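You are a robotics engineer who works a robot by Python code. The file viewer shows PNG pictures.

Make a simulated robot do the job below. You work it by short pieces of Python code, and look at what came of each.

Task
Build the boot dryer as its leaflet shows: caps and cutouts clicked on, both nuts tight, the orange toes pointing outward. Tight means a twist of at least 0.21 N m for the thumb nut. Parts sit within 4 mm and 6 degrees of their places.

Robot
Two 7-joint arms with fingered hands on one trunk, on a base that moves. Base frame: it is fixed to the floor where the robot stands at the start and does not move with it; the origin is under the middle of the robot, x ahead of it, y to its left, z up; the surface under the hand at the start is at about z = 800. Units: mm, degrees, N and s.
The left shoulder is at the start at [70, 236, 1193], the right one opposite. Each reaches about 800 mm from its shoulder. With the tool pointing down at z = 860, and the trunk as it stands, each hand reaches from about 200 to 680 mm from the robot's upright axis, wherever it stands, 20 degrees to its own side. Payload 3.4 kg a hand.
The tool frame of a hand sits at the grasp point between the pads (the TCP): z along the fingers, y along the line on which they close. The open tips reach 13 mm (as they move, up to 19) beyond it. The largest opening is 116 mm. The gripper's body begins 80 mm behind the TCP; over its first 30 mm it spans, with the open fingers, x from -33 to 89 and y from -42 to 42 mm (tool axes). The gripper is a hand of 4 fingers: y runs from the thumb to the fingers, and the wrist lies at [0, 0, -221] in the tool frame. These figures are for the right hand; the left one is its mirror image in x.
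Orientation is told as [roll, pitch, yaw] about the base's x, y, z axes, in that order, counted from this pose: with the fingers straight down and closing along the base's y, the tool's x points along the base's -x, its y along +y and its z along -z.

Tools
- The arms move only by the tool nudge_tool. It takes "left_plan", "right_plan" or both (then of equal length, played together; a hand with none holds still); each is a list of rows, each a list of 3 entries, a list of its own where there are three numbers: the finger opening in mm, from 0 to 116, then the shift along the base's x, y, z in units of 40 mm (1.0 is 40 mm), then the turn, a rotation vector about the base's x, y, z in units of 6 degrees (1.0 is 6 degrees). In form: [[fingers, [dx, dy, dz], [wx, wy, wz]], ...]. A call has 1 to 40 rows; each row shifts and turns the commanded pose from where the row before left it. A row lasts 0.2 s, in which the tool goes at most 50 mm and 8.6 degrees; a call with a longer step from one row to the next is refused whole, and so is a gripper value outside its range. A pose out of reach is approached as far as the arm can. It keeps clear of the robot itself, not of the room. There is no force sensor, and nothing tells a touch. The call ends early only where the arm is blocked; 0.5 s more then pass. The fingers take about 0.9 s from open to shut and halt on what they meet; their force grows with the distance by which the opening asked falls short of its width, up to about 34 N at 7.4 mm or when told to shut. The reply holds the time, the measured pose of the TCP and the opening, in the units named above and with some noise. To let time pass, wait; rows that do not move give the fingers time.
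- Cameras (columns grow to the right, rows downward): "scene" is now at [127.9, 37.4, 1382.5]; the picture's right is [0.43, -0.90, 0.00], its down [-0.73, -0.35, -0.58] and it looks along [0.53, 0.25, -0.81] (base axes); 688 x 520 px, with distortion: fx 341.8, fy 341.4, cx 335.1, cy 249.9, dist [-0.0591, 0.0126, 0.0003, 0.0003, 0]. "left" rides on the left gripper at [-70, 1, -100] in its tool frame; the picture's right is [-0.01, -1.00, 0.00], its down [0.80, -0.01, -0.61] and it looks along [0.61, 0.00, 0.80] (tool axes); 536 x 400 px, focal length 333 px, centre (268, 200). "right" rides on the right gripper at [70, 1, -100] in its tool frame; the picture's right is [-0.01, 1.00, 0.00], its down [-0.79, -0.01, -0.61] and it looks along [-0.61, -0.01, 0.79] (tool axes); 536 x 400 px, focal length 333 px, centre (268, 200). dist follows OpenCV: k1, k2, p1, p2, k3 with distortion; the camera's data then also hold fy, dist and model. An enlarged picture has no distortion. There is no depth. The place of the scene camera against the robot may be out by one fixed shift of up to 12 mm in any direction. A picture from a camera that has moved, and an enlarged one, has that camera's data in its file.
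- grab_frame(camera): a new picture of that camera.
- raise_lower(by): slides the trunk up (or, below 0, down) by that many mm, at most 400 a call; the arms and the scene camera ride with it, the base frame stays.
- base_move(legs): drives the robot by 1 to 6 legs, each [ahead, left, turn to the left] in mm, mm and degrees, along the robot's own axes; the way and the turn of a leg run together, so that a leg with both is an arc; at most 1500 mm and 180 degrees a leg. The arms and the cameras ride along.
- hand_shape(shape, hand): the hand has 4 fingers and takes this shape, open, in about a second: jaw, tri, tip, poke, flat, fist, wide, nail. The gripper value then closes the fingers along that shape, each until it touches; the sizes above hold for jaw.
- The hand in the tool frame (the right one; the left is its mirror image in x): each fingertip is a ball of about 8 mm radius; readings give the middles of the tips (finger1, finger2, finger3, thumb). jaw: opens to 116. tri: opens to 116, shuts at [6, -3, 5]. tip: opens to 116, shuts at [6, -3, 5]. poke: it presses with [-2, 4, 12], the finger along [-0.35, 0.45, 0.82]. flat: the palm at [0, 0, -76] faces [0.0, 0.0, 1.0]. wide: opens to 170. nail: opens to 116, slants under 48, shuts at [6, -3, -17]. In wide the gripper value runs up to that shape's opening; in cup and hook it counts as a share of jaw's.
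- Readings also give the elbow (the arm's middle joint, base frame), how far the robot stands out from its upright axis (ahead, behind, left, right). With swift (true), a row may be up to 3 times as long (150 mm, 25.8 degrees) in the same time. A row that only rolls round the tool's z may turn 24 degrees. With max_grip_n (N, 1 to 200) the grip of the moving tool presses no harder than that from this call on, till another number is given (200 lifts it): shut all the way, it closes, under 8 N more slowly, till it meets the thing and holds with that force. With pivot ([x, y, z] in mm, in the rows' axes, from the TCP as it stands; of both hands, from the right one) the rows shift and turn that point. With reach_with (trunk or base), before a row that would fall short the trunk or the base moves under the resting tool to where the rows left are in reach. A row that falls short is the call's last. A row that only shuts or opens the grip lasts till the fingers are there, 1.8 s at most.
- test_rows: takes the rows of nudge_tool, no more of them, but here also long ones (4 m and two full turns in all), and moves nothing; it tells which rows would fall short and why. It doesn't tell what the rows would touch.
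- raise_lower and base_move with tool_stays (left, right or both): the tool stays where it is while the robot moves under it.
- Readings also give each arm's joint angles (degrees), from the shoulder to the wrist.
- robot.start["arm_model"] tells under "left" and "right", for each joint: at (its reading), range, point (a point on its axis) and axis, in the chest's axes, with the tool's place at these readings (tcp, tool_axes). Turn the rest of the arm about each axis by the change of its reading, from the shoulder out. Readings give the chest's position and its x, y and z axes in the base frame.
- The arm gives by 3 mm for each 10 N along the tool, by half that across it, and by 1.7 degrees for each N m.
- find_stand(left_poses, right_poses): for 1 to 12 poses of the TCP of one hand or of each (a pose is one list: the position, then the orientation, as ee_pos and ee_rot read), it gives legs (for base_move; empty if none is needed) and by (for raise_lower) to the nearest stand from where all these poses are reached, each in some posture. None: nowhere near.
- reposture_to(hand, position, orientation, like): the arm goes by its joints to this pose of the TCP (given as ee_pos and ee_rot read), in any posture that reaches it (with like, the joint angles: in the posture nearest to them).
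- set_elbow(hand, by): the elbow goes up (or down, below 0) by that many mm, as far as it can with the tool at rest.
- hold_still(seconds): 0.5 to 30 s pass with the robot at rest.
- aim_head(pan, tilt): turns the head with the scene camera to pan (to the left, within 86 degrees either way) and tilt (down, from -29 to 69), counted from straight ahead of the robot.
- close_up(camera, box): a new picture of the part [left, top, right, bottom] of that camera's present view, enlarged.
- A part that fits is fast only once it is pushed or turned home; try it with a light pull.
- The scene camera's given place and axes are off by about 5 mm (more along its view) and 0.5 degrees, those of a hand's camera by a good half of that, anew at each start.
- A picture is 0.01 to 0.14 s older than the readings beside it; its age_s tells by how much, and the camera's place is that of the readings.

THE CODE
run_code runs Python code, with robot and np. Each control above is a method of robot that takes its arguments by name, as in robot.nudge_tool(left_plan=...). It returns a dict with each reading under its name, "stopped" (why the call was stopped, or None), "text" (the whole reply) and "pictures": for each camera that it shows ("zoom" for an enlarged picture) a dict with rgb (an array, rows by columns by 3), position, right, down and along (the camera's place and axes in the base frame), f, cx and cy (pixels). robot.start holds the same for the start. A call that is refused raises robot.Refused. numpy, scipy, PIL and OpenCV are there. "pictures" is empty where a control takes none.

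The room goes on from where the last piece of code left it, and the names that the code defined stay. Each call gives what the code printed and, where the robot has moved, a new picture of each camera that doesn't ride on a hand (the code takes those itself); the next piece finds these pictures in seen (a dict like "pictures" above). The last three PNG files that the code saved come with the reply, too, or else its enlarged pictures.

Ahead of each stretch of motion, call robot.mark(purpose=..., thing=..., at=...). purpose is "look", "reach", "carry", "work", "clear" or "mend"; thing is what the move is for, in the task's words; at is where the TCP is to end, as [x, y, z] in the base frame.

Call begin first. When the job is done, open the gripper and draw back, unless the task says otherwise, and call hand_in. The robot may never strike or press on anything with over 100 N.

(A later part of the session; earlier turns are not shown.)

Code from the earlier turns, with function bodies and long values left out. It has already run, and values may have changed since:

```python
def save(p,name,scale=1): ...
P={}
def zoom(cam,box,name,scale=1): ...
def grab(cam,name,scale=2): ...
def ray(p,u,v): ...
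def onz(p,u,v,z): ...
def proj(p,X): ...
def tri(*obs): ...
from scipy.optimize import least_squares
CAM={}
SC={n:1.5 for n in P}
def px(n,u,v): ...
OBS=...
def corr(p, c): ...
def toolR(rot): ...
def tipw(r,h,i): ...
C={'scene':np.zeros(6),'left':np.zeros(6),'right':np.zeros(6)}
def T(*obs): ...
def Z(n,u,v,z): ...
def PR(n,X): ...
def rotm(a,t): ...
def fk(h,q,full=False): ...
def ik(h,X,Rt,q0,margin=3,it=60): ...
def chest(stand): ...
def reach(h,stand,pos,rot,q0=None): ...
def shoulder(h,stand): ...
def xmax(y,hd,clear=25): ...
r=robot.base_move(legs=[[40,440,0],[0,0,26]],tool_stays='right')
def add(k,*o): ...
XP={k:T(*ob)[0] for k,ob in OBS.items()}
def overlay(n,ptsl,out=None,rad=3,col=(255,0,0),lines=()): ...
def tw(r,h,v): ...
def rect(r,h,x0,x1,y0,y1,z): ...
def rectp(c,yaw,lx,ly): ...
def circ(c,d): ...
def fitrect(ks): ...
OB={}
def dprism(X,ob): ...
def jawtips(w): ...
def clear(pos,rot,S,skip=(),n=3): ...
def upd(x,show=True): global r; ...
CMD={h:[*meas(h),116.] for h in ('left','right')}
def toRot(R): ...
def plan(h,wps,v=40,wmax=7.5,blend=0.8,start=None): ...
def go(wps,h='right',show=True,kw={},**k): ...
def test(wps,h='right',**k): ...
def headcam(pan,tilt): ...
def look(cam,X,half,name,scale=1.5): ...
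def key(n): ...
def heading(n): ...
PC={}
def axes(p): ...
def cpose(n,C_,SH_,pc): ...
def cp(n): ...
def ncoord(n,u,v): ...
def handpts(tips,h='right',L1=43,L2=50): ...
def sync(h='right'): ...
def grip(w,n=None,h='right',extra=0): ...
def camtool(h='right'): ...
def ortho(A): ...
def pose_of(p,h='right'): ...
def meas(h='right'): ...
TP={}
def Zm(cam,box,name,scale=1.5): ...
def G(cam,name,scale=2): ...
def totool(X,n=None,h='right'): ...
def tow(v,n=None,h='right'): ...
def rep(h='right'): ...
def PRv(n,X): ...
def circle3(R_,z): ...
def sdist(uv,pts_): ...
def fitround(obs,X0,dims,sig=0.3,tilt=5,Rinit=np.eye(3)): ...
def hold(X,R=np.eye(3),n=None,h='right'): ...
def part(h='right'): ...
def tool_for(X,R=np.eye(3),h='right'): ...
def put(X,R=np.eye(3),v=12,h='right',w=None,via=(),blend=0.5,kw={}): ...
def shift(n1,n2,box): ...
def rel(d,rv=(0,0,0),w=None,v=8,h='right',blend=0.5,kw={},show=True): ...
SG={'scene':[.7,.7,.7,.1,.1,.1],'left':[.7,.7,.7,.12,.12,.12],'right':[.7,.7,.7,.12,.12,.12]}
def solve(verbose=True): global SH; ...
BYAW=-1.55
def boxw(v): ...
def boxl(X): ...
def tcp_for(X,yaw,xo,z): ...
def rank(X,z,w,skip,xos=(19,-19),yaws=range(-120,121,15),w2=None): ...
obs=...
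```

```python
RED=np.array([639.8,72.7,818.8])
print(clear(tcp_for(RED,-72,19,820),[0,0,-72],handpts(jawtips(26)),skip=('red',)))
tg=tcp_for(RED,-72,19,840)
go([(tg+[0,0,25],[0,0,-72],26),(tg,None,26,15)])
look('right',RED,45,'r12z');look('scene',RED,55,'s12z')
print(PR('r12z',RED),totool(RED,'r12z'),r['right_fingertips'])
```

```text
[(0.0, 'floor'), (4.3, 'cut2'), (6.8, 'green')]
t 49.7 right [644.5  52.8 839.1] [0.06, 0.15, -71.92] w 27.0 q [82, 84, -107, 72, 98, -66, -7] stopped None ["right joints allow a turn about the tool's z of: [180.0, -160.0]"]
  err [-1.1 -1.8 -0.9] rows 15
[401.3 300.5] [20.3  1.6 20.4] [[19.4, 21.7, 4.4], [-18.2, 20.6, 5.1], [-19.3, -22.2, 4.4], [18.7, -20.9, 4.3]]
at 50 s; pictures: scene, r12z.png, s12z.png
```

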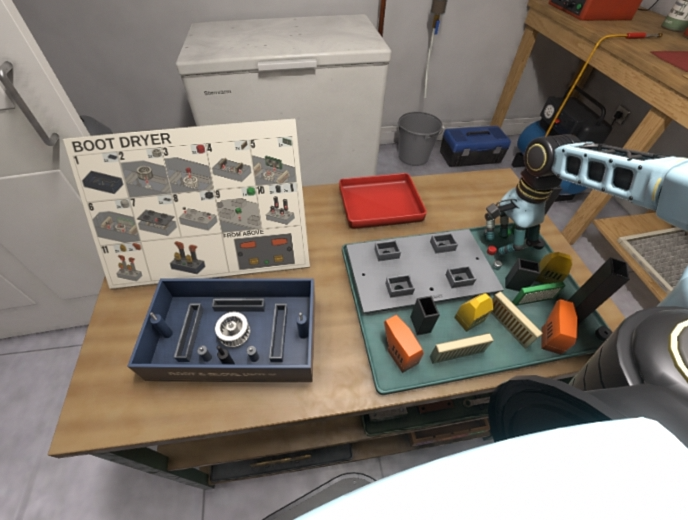

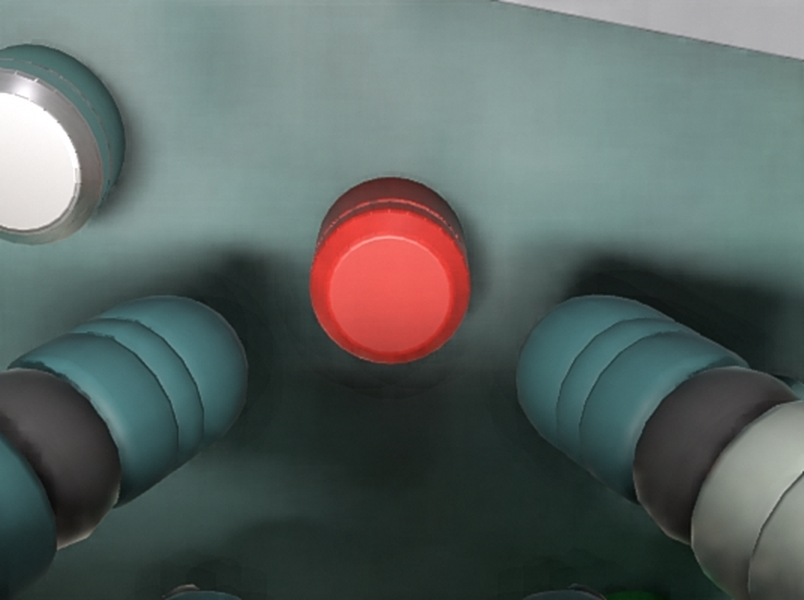

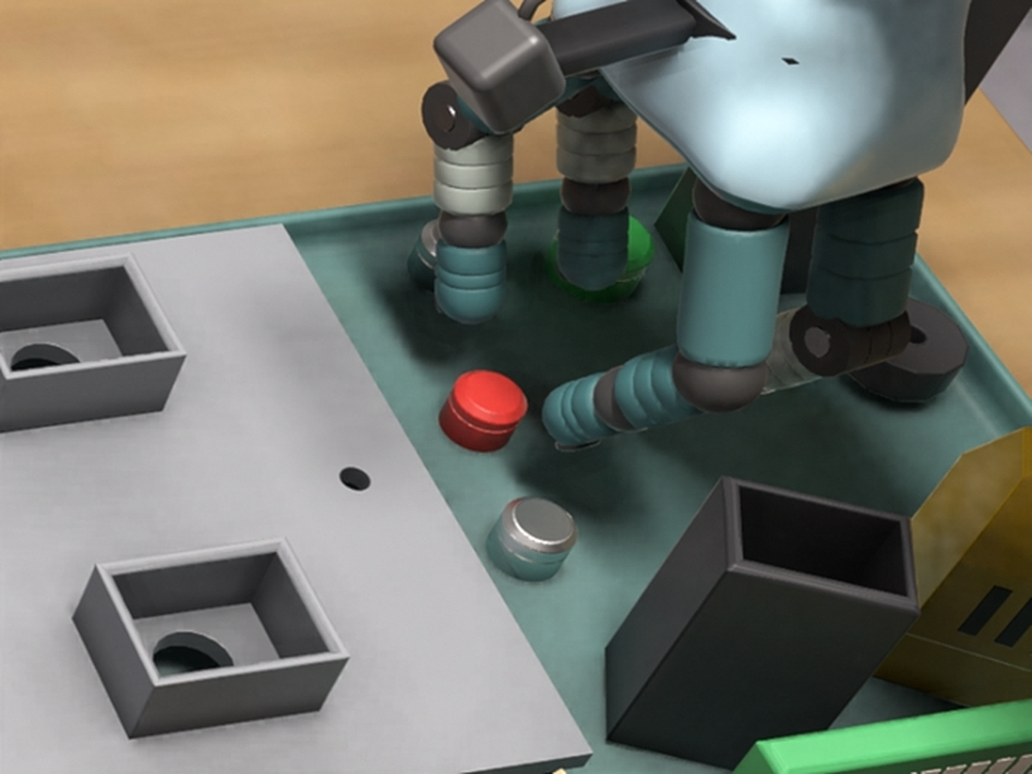

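```python
def intool(n,u,v,zt,h='right'):
    p,R=TP[n][h];q=corr(P[n],C[h]);o,d=ray(q,*px(n,u,v));o=R.T@(o-p);d=R.T@d;return o+d*(zt-o[2])/d[2]
def toolpx(n,X,h='right'):
    p,R=TP[n][h];return (proj(corr(P[n],C[h]),p+R@np.array(X,float))+0.5)*SC[n]-0.5
print('tips',intool('r12z',247,368,5),intool('r12z',516,368,5),toolpx('r12z',[19,21,5]),toolpx('r12z',[19,-21,5]),toolpx('r12z',[27,21,5]))
c=intool('r12z',390,293,20.6);print(c, 'size',intool('r12z',310,285,22.6),intool('r12z',470,285,22.6))
```

```text
tips [ 19.6 -14.    5. ] [19.4 13.4  5. ] [590.4 371.3] [179.2 373.7] [598.1 296.4]
[21.1  0.4 20.6] size [21.3 -8.8 22.6] [21.2  9.4 22.6]
at 50 s; pictures: none, as the robot has not moved
```

```python
def relt(d,h='right',**k): return rel(CMD[h][1]@np.array(d,float),h=h,**k)
relt([1.8,0.6,19.4],v=8)
look('right',tow([19,0,3]),40,'r13z')
print(toolpx('r13z',[19.3,-0.2,1.2]))
grip(8,25)
look('right',tow([19,0,3]),40,'r14z');look('scene',RED,55,'s14z')
```

```text
t 51.2 right [644.7  57.4 818.9] [0.13, 0.12, -71.93] w 27.1 q [79, 82, -108, 70, 99, -62, -8] stopped None ["right joints allow a turn about the tool's z of: [180.0, -160.0]"]
  err [-1.   0.9 -1.7] rows 5
[400.  305.5]
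t 52.1 right [646.3  56.5 820.1] [0.24, 0.28, -71.97] w 12.8 q [79, 82, -108, 70, 99, -62, -8] stopped None ["right joints allow a turn about the tool's z of: [180.0, -160.0]"]
  tips [[19.0, 16.3, 4.7], [-19.3, 11.7, 4.0], [-19.0, -12.9, 4.9], [19.1, -14.4, 5.2]]
at 52 s; pictures: scene, r13z.png, r14z.png, s14z.png
```

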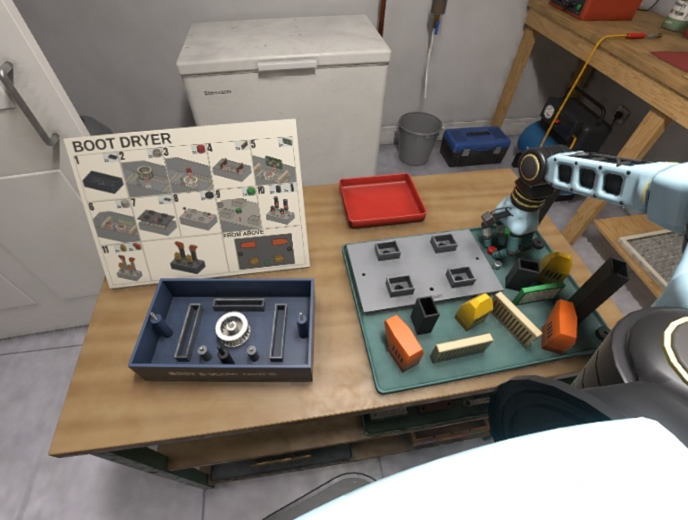

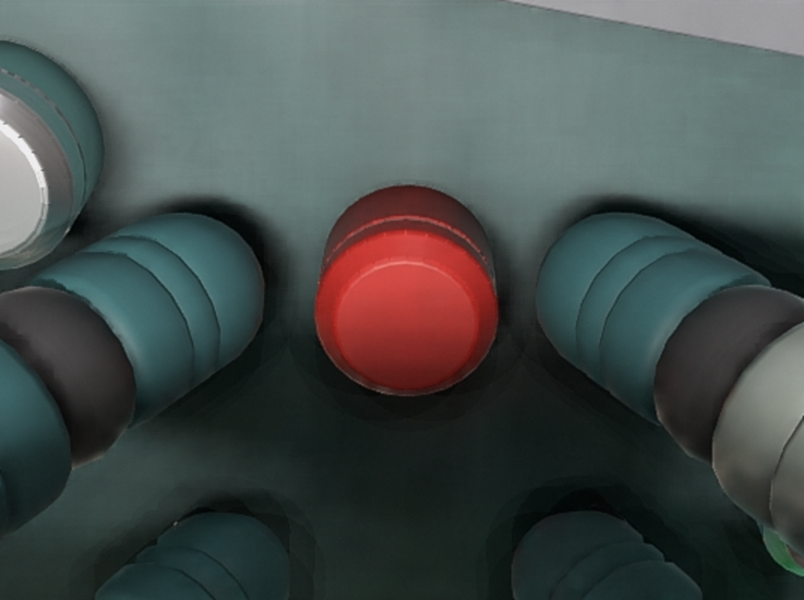

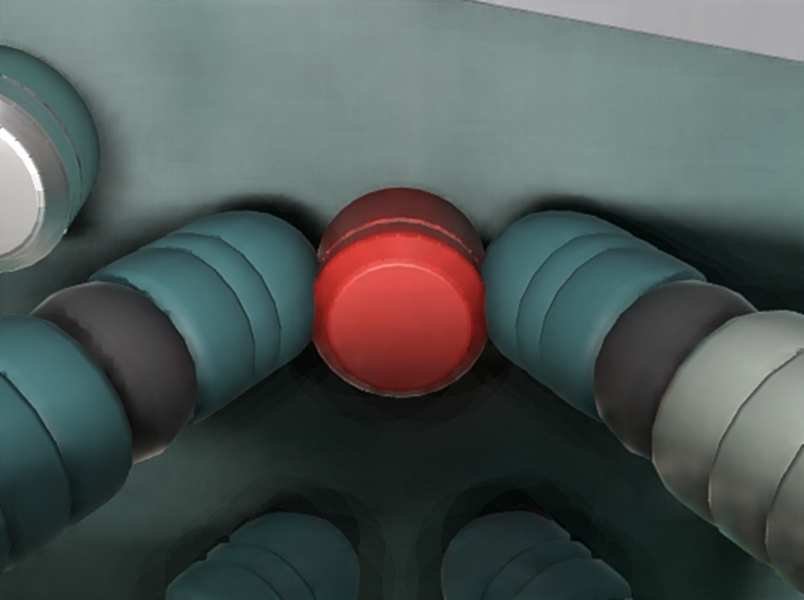

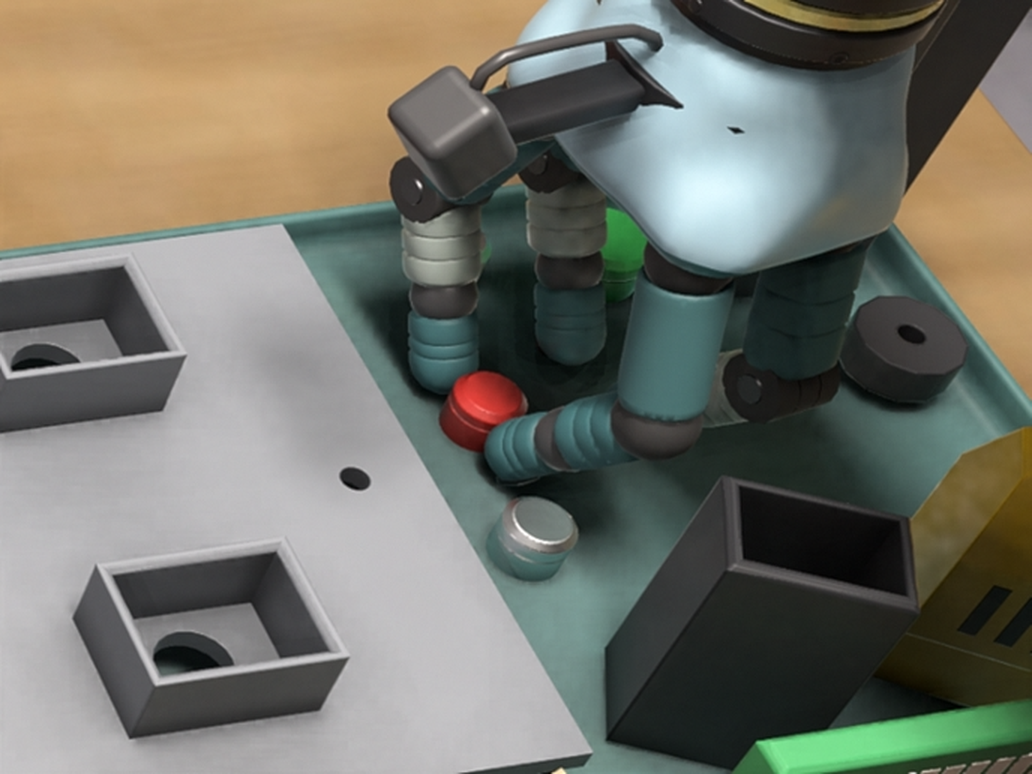

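```python
SHAFT=boxw([0,0,857.3])
print(clear(tcp_for(SHAFT,-2,18,860),[0,0,-2],handpts(jawtips(12)),skip=('fan',)))
robot.mark(purpose='carry',thing='red cap',at=list(tcp_for(SHAFT,-2,18,860)))
p=CMD['right'][0]
tg=tcp_for(SHAFT,-2,18,896)
go([(p+[0,0,45],None,None,15),([625,100,930],None,None),([490,540,935],[0,0,-2],None),(tg+[0,-8,10],None,None,30),(tg,None,None,15)])
look('right',tow([19,0,25]),60,'r15z');look('scene',tow([19,0,25]),55,'s15z');look('right',tow([19,0,3]),25,'r15c')
```

```text
[(16.3, 'slotF'), (34.3, 'wallB'), (36.7, 'cpostR')]
t 58.3 right [471.3 612.7 893.9] [0.08, 0.62, -2.11] w 13.3 q [87, 18, -101, 88, 88, -78, 7] stopped None ["right joints allow a turn about the tool's z of: [160.0, -170.0]"]
  err [-0.2 -1.1 -2.1] rows 24
at 58 s; pictures: scene, r15z.png, s15z.png, r15c.png
```

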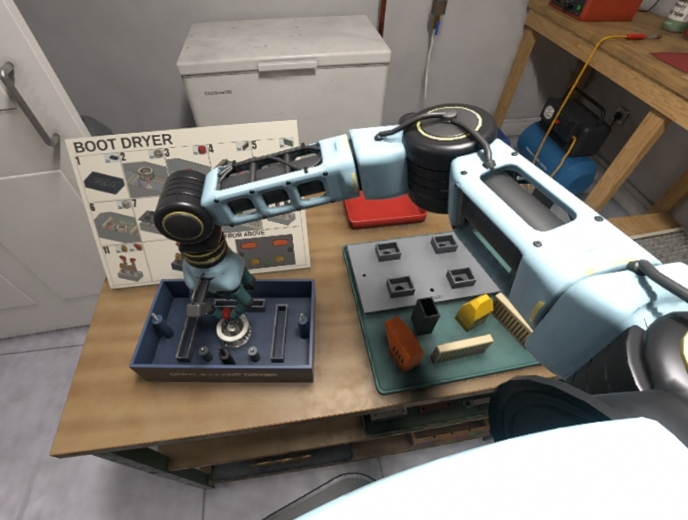

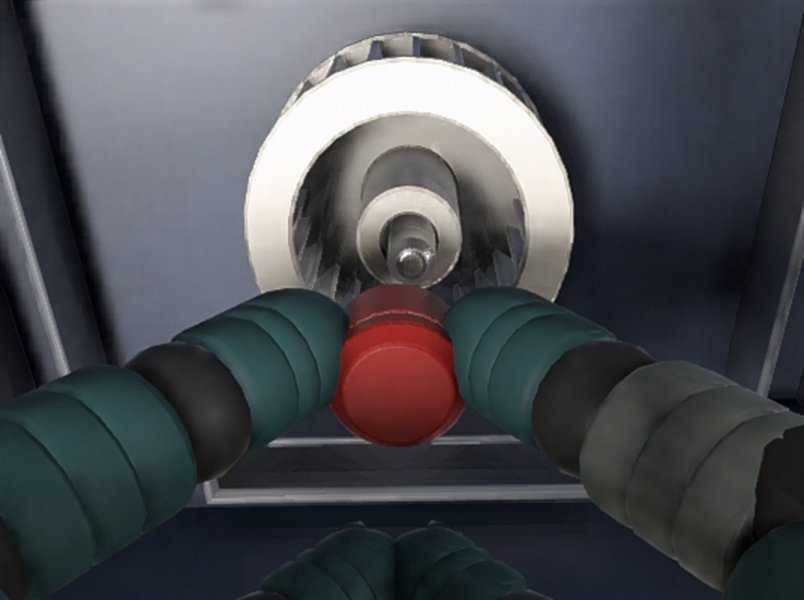

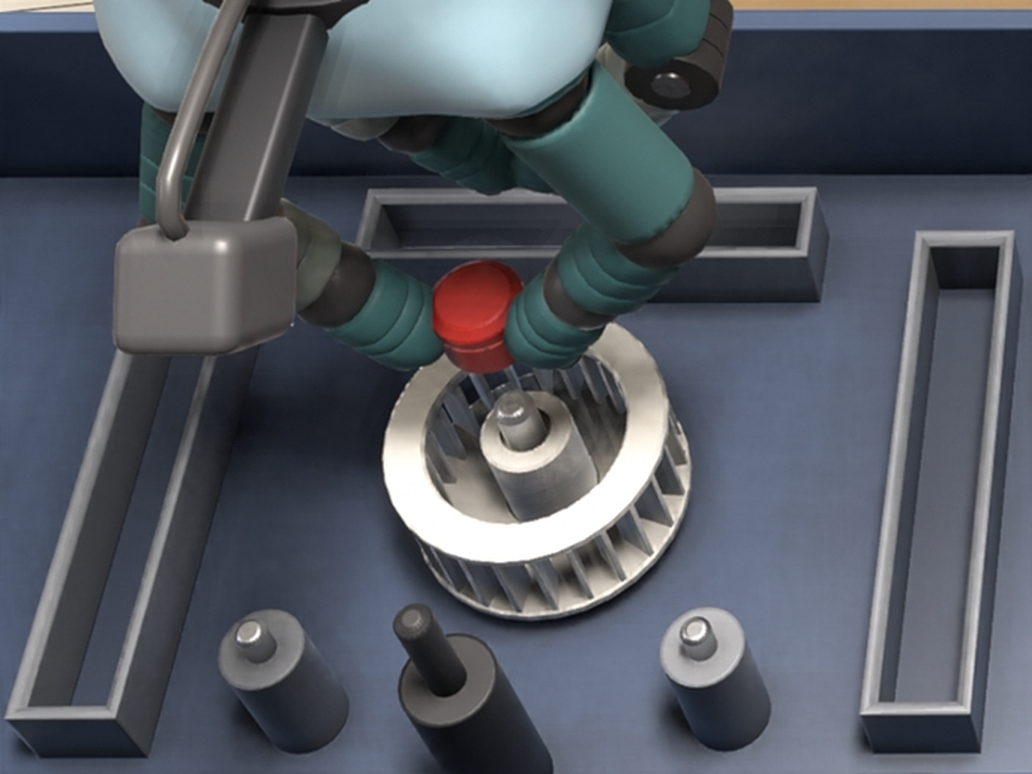

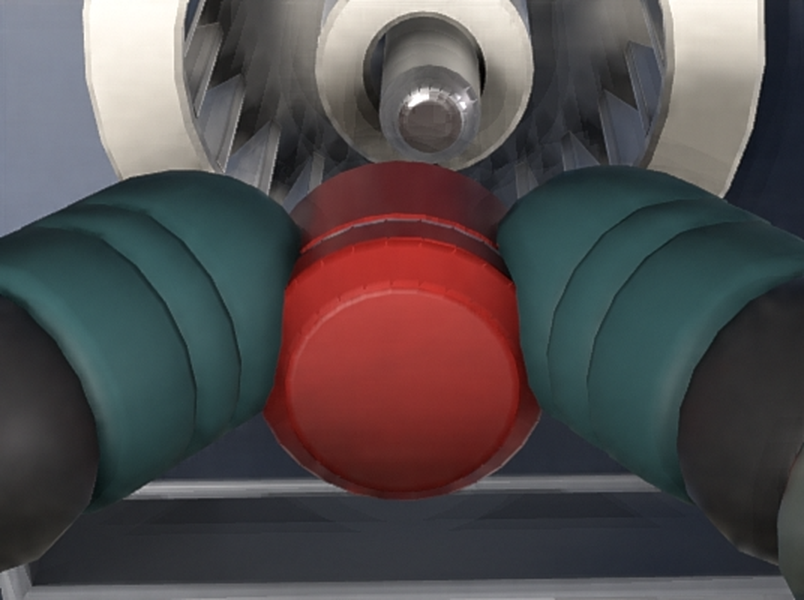

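```python
def locate(n,pts_,verbose=True):
    """refine one camera pose from known points: {key or X:(u,v)}; extra pictures at the same pose share it"""
    k=key(n);sg=np.array(SG[CAM[n]])
    def res(x):
        PC[k]=x;return np.concatenate([x/sg]+[(PR(m,XP[a] if isinstance(a,str) else a)-[u,v])/1.2 for m,a,u,v in pts_])
    s=least_squares(res,np.zeros(6),loss='soft_l1');PC[k]=s.x
    if verbose: print('cam',n,np.round(s.x,2).tolist(),'res',np.round(s.fun[6:]*1.2,1).tolist())
add('shaft',('r15c',428,124),('s15z',510,406))
for k,(u,v) in {'pinCL':(249,631),'pinCR':(695,631),'pinS':(412,621),'slotR_FL':(861,714),'slotR_FR':(971,714),'slotR_BL':(916,231),'slotR_BR':(1015,231),'slotF_BR':(818,188),'slotF_BL':(368,188),'slotF_FR':(809,258),'slotL_FL':(5,719),'slotL_FR':(117,719),'hub10':(526,433)}.items(): add(k,('s15z',u,v))
OBS['hub10']=[('s15z',526,433),('r15z',409,238)]
add('slotF_BR',('r15z',207,506))
solve();print(XP['shaft'],XP['hub10'],PC[key('r15z')],PC[key('s15z')])
obs=[('r15c','Rt',0,[(403,289),(288,387),(517,387),(403,492)]),('r15c','Ro','zc',[(400,498),(290,450),(515,447)]),('r15c','Ro','zb',[(403,160),(320,190),(490,196)]),
('s15z',0,0,[(479,294)]),('s15z','Ro','zb',[(482,373),(447,356)])]
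CAPD={'Ro':(9,.1),'Rt':(6.85,.1),'zb':(-13,.2),'zc':(-2.1,.2)}
Xf,Rf=fitround(obs,tow([18,0,1]),CAPD,tilt=20)
print(totool(Xf,'r15c'))
for n in ('r15c','s15z'): overlay(n,[XP['shaft']],lines=[circle3(a,b)@Rf.T+Xf for a,b in ((6.85,0),(9,-2.1),(9,-13))])
```

```text
{'scene': [6.56, 4.8, -4.86, -0.19, 0.1, -0.24], 'left': [0.25, 0.76, 3.25, -0.05, -0.15, -0.15], 'right': [2.06, -1.76, 3.54, 0.18, 0.22, -0.12]} [-2.1 -3.2  1. ] 210.7
outliers [('red', 'r11z', 3.5), ('t2BR', 'r0', 3.4), ('sBR_BR', 's2_tray2', 3.1), ('sBR_BL', 's_lid', 3.0), ('sFR_FL', 's2_tray2', 2.8), ('t2FL', 'r0', 2.7), ('cut1', 'r11', 2.6), ('h1FL', 's2_tray2', 2.6)]
[453.7 614.5 857.3] [452.5 614.2 847.3] [-0.2 -0.2  0.5  0.  -0.   0. ] [ 0.   0.   0.1 -0.   0.  -0. ]
pos [455.49, 613.07, 896.82] tilt [-1.22, 1.33] {'Ro': 8.96, 'Rt': 6.94, 'zb': -13.08, 'zc': -2.19} sd [0.54, 0.08, 0.99, 0.75, 0.8] rms 1.04
[15.9 -0.2 -2.7]
at 58 s; pictures: r15c.png, s15z.png
```

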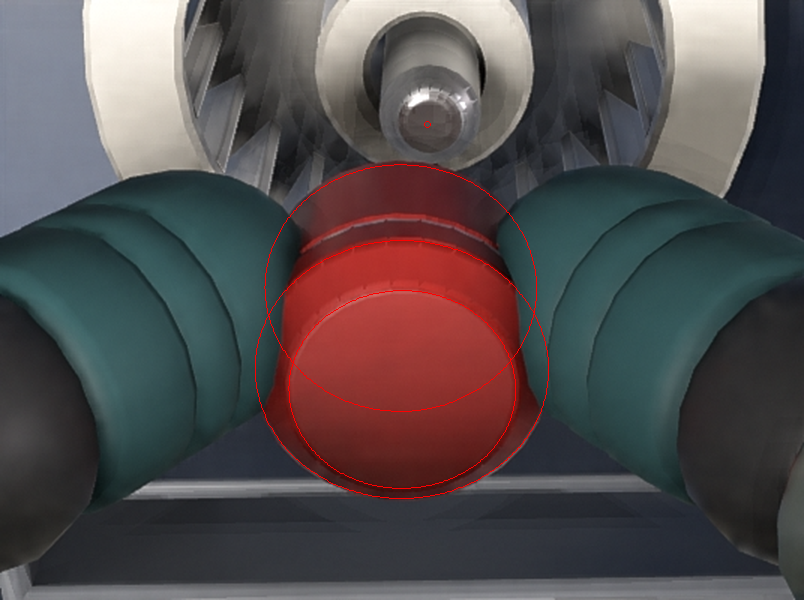

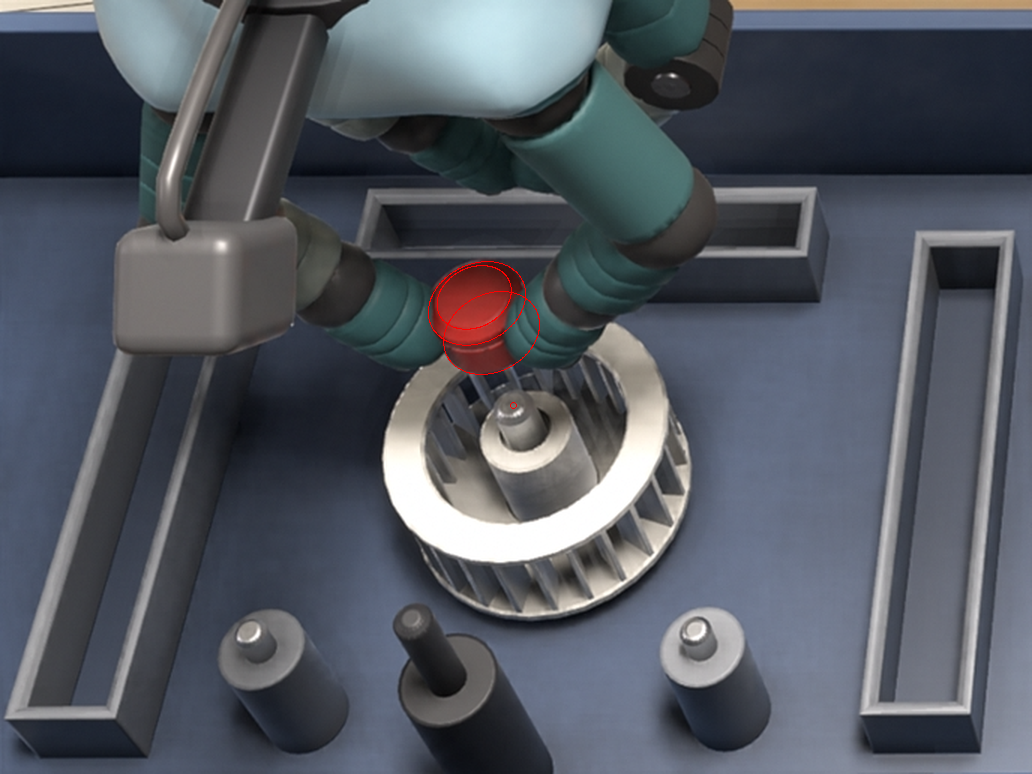

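```python
for n,a,b,c in (('r13z',(333,318),(480,318),(406,320)),('r14z',(329,322),(473,322),(401,324)),('r15c',(288,387),(517,387),(403,389))):
    for zt in (1.2,-1,-2.7):
        print(n,zt,np.round(intool(n,*c,zt),2).tolist(),round(float(np.linalg.norm(intool(n,*a,zt)-intool(n,*b,zt))),2))
print(r['right_fingertips'])
```

```text
r13z 1.2 [17.72, 0.33, 1.2] 14.51
r13z -1 [18.87, 0.38, -1.0] 14.19
r13z -2.7 [19.76, 0.42, -2.7] 13.93
r14z 1.2 [17.28, -0.17, 1.2] 14.25
r14z -1 [18.44, -0.11, -1.0] 13.93
r14z -2.7 [19.34, -0.06, -2.7] 13.68
r15c 1.2 [13.68, -0.07, 1.2] 14.48
r15c -1 [14.93, -0.01, -1.0] 14.15
r15c -2.7 [15.89, 0.04, -2.7] 13.9
[[19.5, 13.1, 3.5], [-18.9, 3.9, 0.8], [-18.9, -4.8, 0.8], [19.2, -12.2, 2.9]]
at 58 s; pictures: none, as the robot has not moved
```

```python
B=Xf+Rf@[0,0,-13];d=np.array([453.7,614.5,857.3+2.5])-B;print(d)
rel(d,v=12,blend=0.4)
look('right',tow([19,0,3]),25,'r16c');look('scene',tow([19,0,15]),40,'s16z');print(r['right_fingertips'])
print(shift('r15c','r16c',[300,270,510,480]))
overlay('s16z',[XP[k] for k in ('shaft','pinCL','pinCR','pinS')],lines=[circle3(a,b)@Rf.T+Xf+d for a,b in ((6.85,0),(9,-2.1),(9,-13))])
overlay('r16c',[XP['shaft']],lines=[circle3(a,b)@Rf.T+Xf+d for a,b in ((6.85,0),(9,-2.1),(9,-13))]+[(circle3(28,0)+[453.3,614.2,846.3],(0,255,0)),(circle3(9,0)+[453.3,614.2,846.3],(0,255,0))])
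```

```text
[ -1.5   1.7 -24. ]
t 59.5 right [470.9 614.1 871. ] [0.03, 0.63, -2.03] w 13.2 q [84, 17, -102, 86, 86, -76, 7] stopped None ["right joints allow a turn about the tool's z of: [160.0, -170.0]"]
  err [ 0.8 -1.5 -0.9] rows 4
[[19.5, 13.1, 3.5], [-18.9, 3.9, 0.8], [-18.9, -4.8, 0.8], [18.7, -13.1, 3.6]]
((-3, -1), 0.94)
at 59 s; pictures: scene, s16z.png, r16c.png
```

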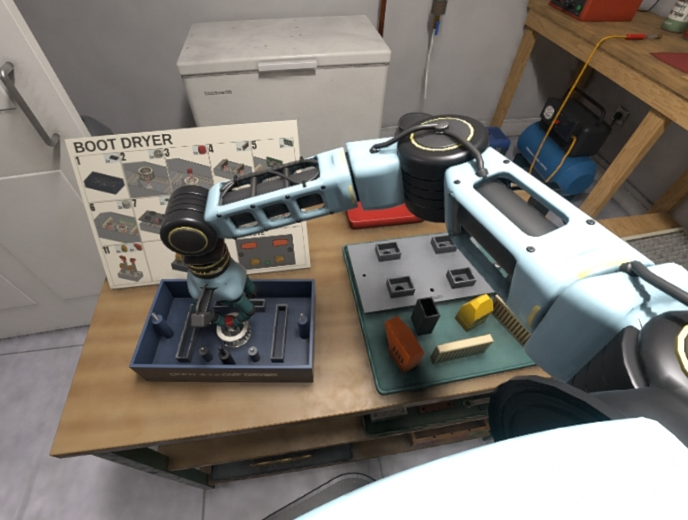

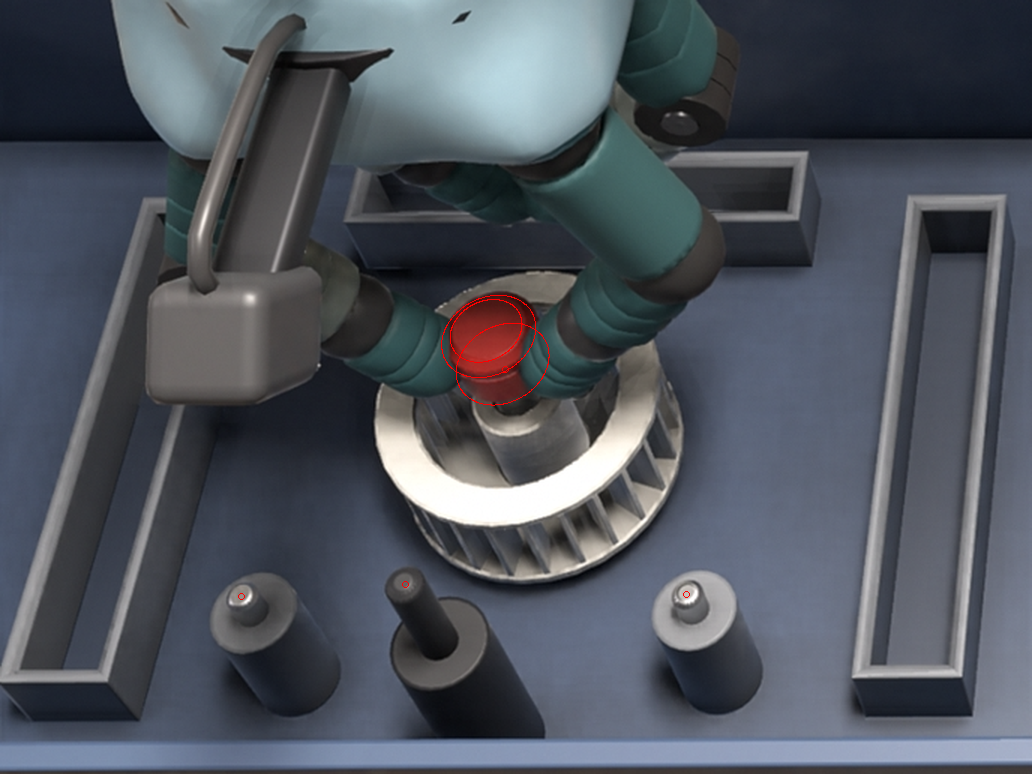

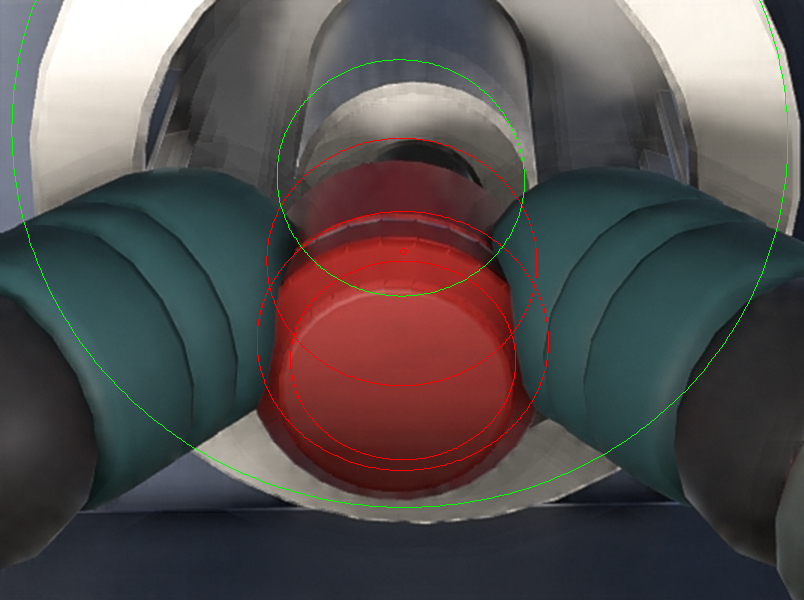

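```python
obs=[('r15z','Ro',0,[(245,220),(574,220),(410,57),(290,108),(530,108)]),('r15z','Ri',0,[(289,225),(527,225),(408,112)]),('r15c','Rh',0,[(316,50),(534,50)]),
('s15z','Ro',0,[(384,455),(669,420),(500,562),(610,325)]),('s15z','Ri',0,[(425,452),(628,420),(505,523)])]
XF,RF=fitround(obs,np.array([453.5,614.5,846]),{'Ro':(28,.05),'Ri':(20.1,.1),'Rh':(8.95,.1)},tilt=0.7)
def locate_curves(n,cur,pts_=()):
    k=key(n);sg=np.array(SG[CAM[n]])*[1.5,1.5,1.5,1,1,1]
    def res(x):
        PC[k]=x;return np.concatenate([x/sg]+[sdist(PRv(m,L),np.array(pp,float))/1.5 for m,L,pp in cur]+[(PR(m,XP[a] if isinstance(a,str) else a)-[u,v])/1.2 for m,a,u,v in pts_])
    s=least_squares(res,np.zeros(6),loss='soft_l1');PC[k]=s.x;print('cam',n,np.round(s.x,2).tolist(),'res',np.round(s.fun[6:],1).tolist())
ring=lambda R_:circle3(R_,0)@RF.T+XF
locate_curves('r16c',[('r16c',ring(28),[(31,140),(800,130),(430,523),(230,473),(590,483),(60,15),(775,15)]),('r16c',ring(20.1),[(133,150),(693,150),(190,15),(635,15)]),('r16c',ring(8.95),[(414,82),(330,117),(497,115)])])
obs=[('r16c','Rt',0,[(396,288),(279,387),(511,387),(396,491)]),('r16c','Ro','zc',[(396,498),(283,450),(509,447)]),('r16c','Ro','zb',[(397,159),(314,190),(484,196)]),
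('s16z',0,0,[(488,329)]),('s16z','Ro','zb',[(492,405)])]
Xf2,Rf2=fitround(obs,Xf+d,CAPD,tilt=20);print('bottom',Xf2+Rf2@[0,0,-13])
```

```text
pos [453.01, 614.29, 846.71] tilt [-0.07, 0.3] {'Ro': 27.99, 'Ri': 20.12, 'Rh': 9.04} sd [0.19, 0.08, 0.74, 0.67, 0.77] rms 0.66
cam r16c [-1.08, -1.22, -1.0, 0.01, -0.02, -0.0] res [-0.3, -1.6, 0.7, -1.0, -0.8, -1.4, 0.7, 6.1, 0.8, 4.6, 1.0, -0.6, -0.9, -2.9]
pos [452.74, 613.26, 875.71] tilt [-1.09, 1.05] {'Ro': 8.87, 'Rt': 6.91, 'zb': -13.04, 'zc': -2.2} sd [0.58, 0.08, 1.07, 0.85, 0.78] rms 0.98
bottom [452.5 613.  862.7]
at 59 s; pictures: none, as the robot has not moved
```

```python
def camT(n): q=cp(n);return q['position'],np.array([q['right'],q['down'],q['along']]).T
def carry(X,n1,n2):
    o1,A1=camT(n1);o2,A2=camT(n2);return o2+A2@A1.T@(np.array(X)-o1)
B2=carry(B,'r15c','r16c')+[0,-0.42,0];print(B2)
```

```text
[453.1 612.9 861.5]
at 59 s; pictures: none, as the robot has not moved
```

```python
p=CMD['right'][0]
go([(p+[0.5,1.2,-2],None,None,3),(p+[0.5,1.2,-9.5],None,None,3)],blend=0.3)
look('right',tow([19,0,3]),25,'r17c');look('scene',tow([19,0,10]),40,'s17z');print(r['right_fingertips'])
print(shift('r16c','r17c',[300,270,510,480]))
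```

```text
t 60.9 right [471.5 614.9 861. ] [0.12, 0.64, -2.3] w 13.4 q [83, 16, -102, 85, 85, -75, 7] stopped None ["right joints allow a turn about the tool's z of: [160.0, -170.0]"]
  err [ 0.9 -1.9 -1.4] rows 5
[[19.5, 13.1, 3.5], [-18.9, 3.9, 0.8], [-18.9, -4.8, 0.8], [18.7, -13.1, 3.6]]
((-4, 0), 0.96)
at 61 s; pictures: scene, r17c.png, s17z.png
```

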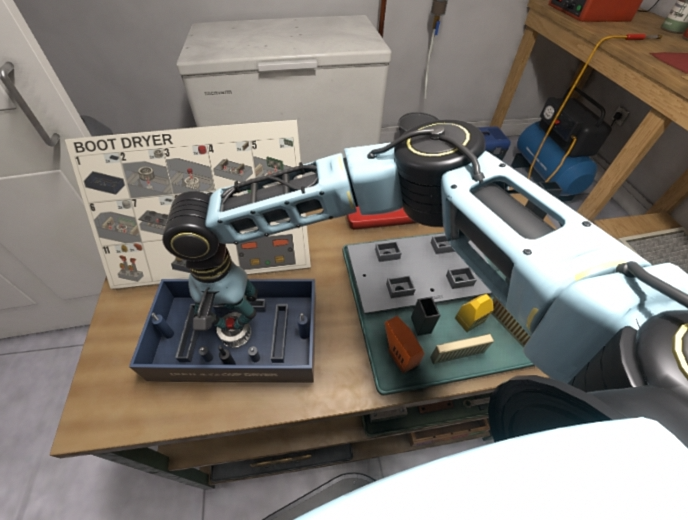

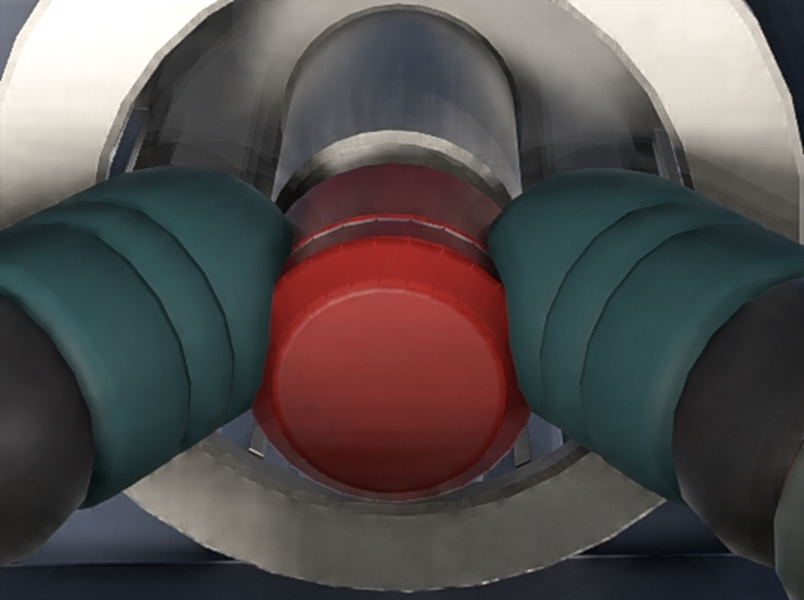

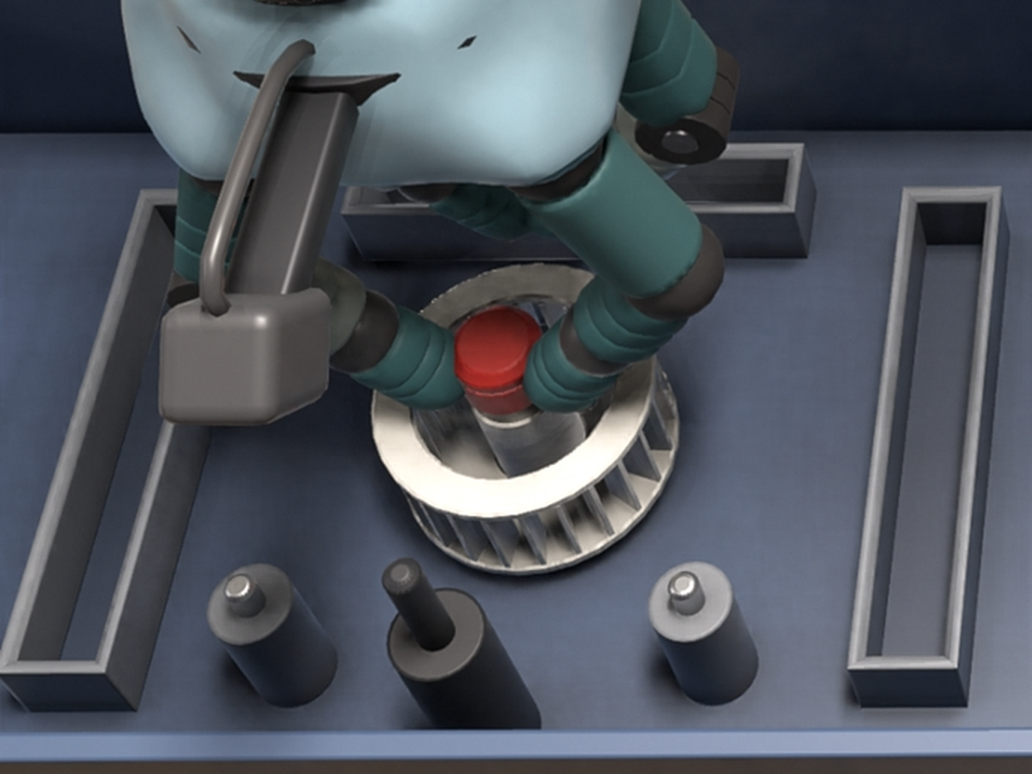

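```python
robot.mark(purpose='work',thing='red cap',at=[471.5,615,853])
rel([0,0,-8],v=2.5,blend=0.3)
look('right',tow([19,0,3]),25,'r18c');look('scene',[453.6,614.5,850],40,'s18z');print(r['right_fingertips'])
print(shift('r17c','r18c',[300,270,510,480]))
overlay('s18z',[XP[k] for k in ('pinCL','pinCR','pinS')],lines=[circle3(a,b)+[453.7,614.5,860.3] for a,b in ((6.85,0),(9,-13))])
```

```text
t 62.0 right [469.8 616.3 857.5] [0.21, 0.73, -1.99] w 13.5 q [83, 16, -102, 84, 85, -75, 7] stopped None ["right joints allow a turn about the tool's z of: [160.0, -170.0]"]
  err [-0.8 -0.5  3. ] rows 5
[[19.1, 11.7, 3.2], [-18.9, 3.9, 0.8], [-18.9, -4.8, 0.8], [18.7, -13.1, 3.6]]
((-1, -1), 0.96)
at 62 s; pictures: scene, r18c.png, s18z.png
```

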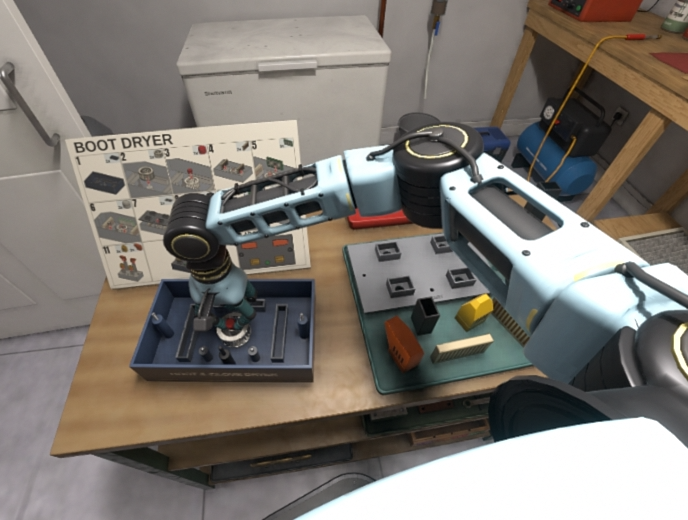

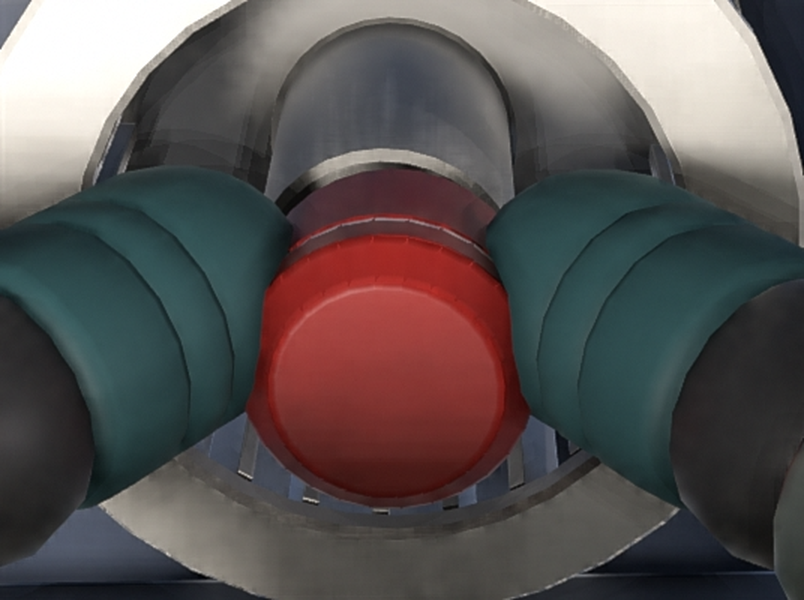

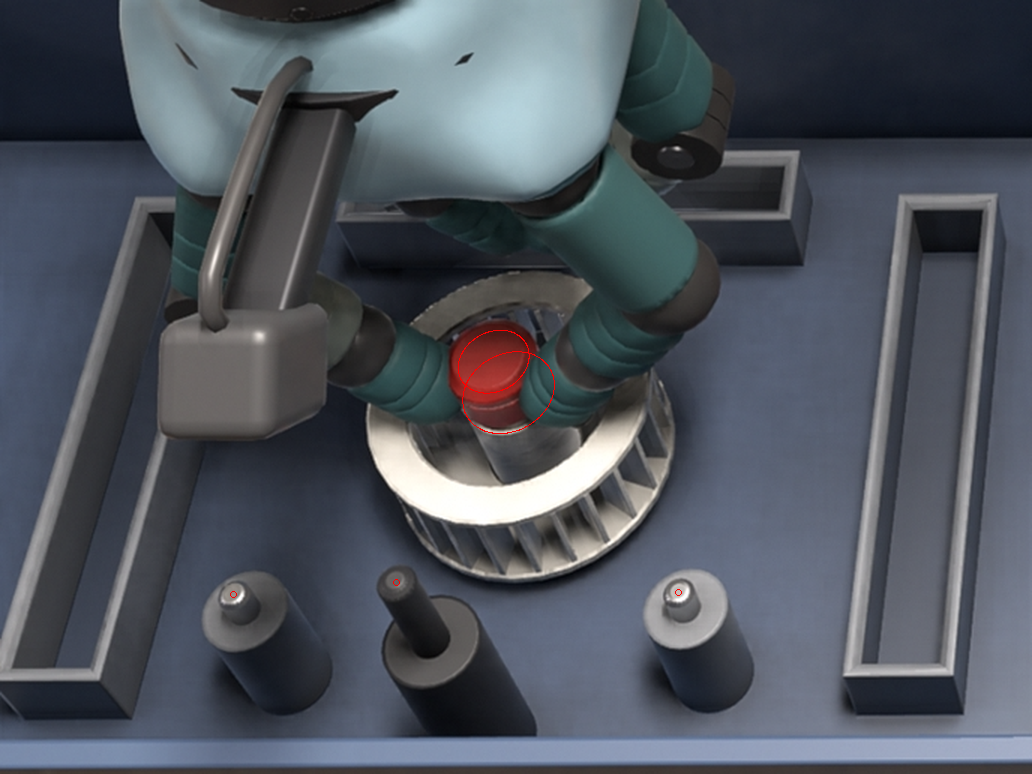

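```python
rel([0,0,-4],v=2,blend=0.3)
look('right',tow([19,0,3]),25,'r19c');look('scene',[453.6,614.5,850],40,'s19z');print(r['right_fingertips'])
print(shift('r18c','r19c',[300,270,510,480]),shift('r18c','r19c',[280,10,520,140]),shift('s18z','s19z',[455,325,535,400]),shift('s18z','s19z',[400,470,640,580]))
```

```text
t 63.0 right [470.7 615.9 855.4] [0.12, 0.99, -2.12] w 13.7 q [82, 16, -102, 84, 85, -75, 6] stopped None ["right joints allow a turn about the tool's z of: [170.0, -170.0]"]
  err [ 0.1 -0.9  4.9] rows 4
[[19.1, 11.7, 3.2], [-18.9, 3.9, 0.8], [-18.9, -4.8, 0.8], [18.7, -13.1, 3.6]]
((-2, 7), 0.98) ((-2, 2), 0.99) ((2, -1), 0.96) ((1, -1), 0.99)
at 63 s; pictures: scene, r19c.png, s19z.png
```

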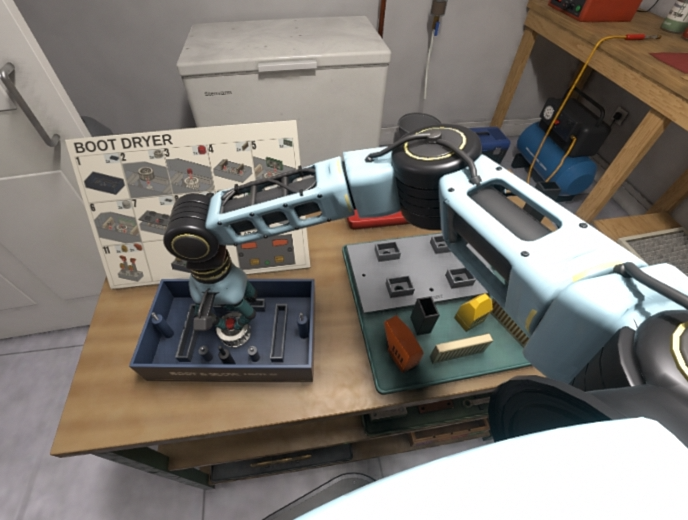

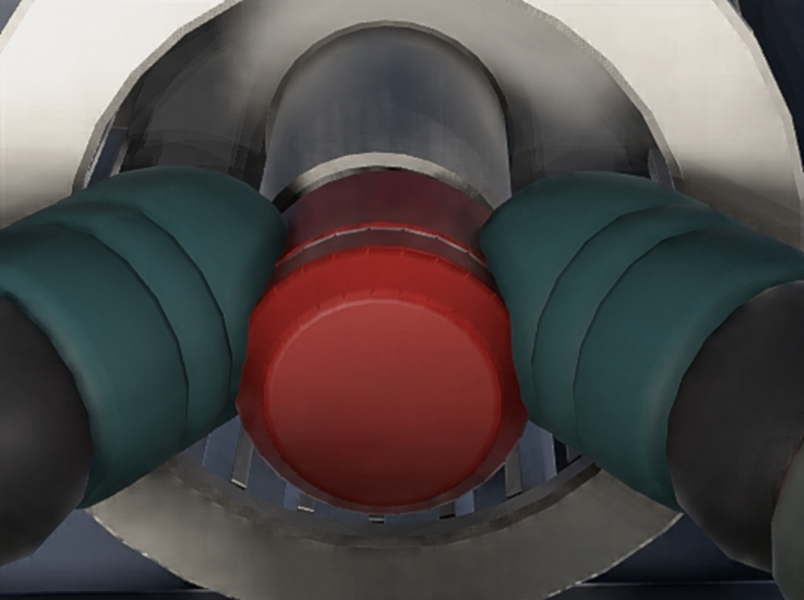

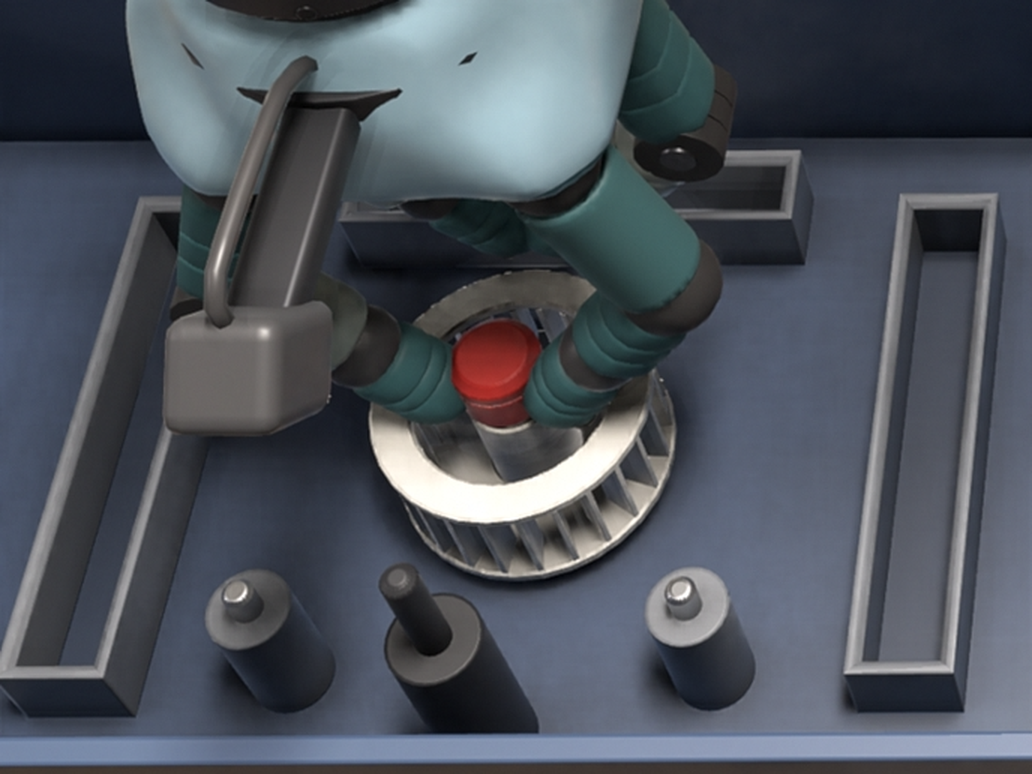

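```python
p=CMD['right'][0]
go([(p+[0,0,7],None,None,3),(p+[0,0,15],None,None,2)],blend=0.3,kw={'max_grip_n':3})
look('right',tow([19,0,3]),25,'r20c');look('scene',[453.6,614.5,850],40,'s20z');print(r['right_fingertips'])
print(shift('s19z','s20z',[465,325,535,390]),shift('s19z','s20z',[400,470,640,580]),shift('s19z','s20z',[840,640,980,720]))
```

```text
t 65.0 right [470.6 616.2 863.3] [0.08, 0.51, -2.15] w 10.5 q [84, 16, -103, 85, 86, -75, 7] stopped None ["right joints allow a turn about the tool's z of: [160.0, -170.0]"]
  err [ 0.  -0.6 -2.2] rows 8
[[19.0, 14.2, 4.0], [-19.0, 7.8, 2.9], [-18.8, -10.6, 3.9], [18.9, -15.6, 5.2]]
((-3, -5), 0.97) ((-2, -4), 0.99) ((-1, -4), 0.99)
at 65 s; pictures: scene, r20c.png, s20z.png
```

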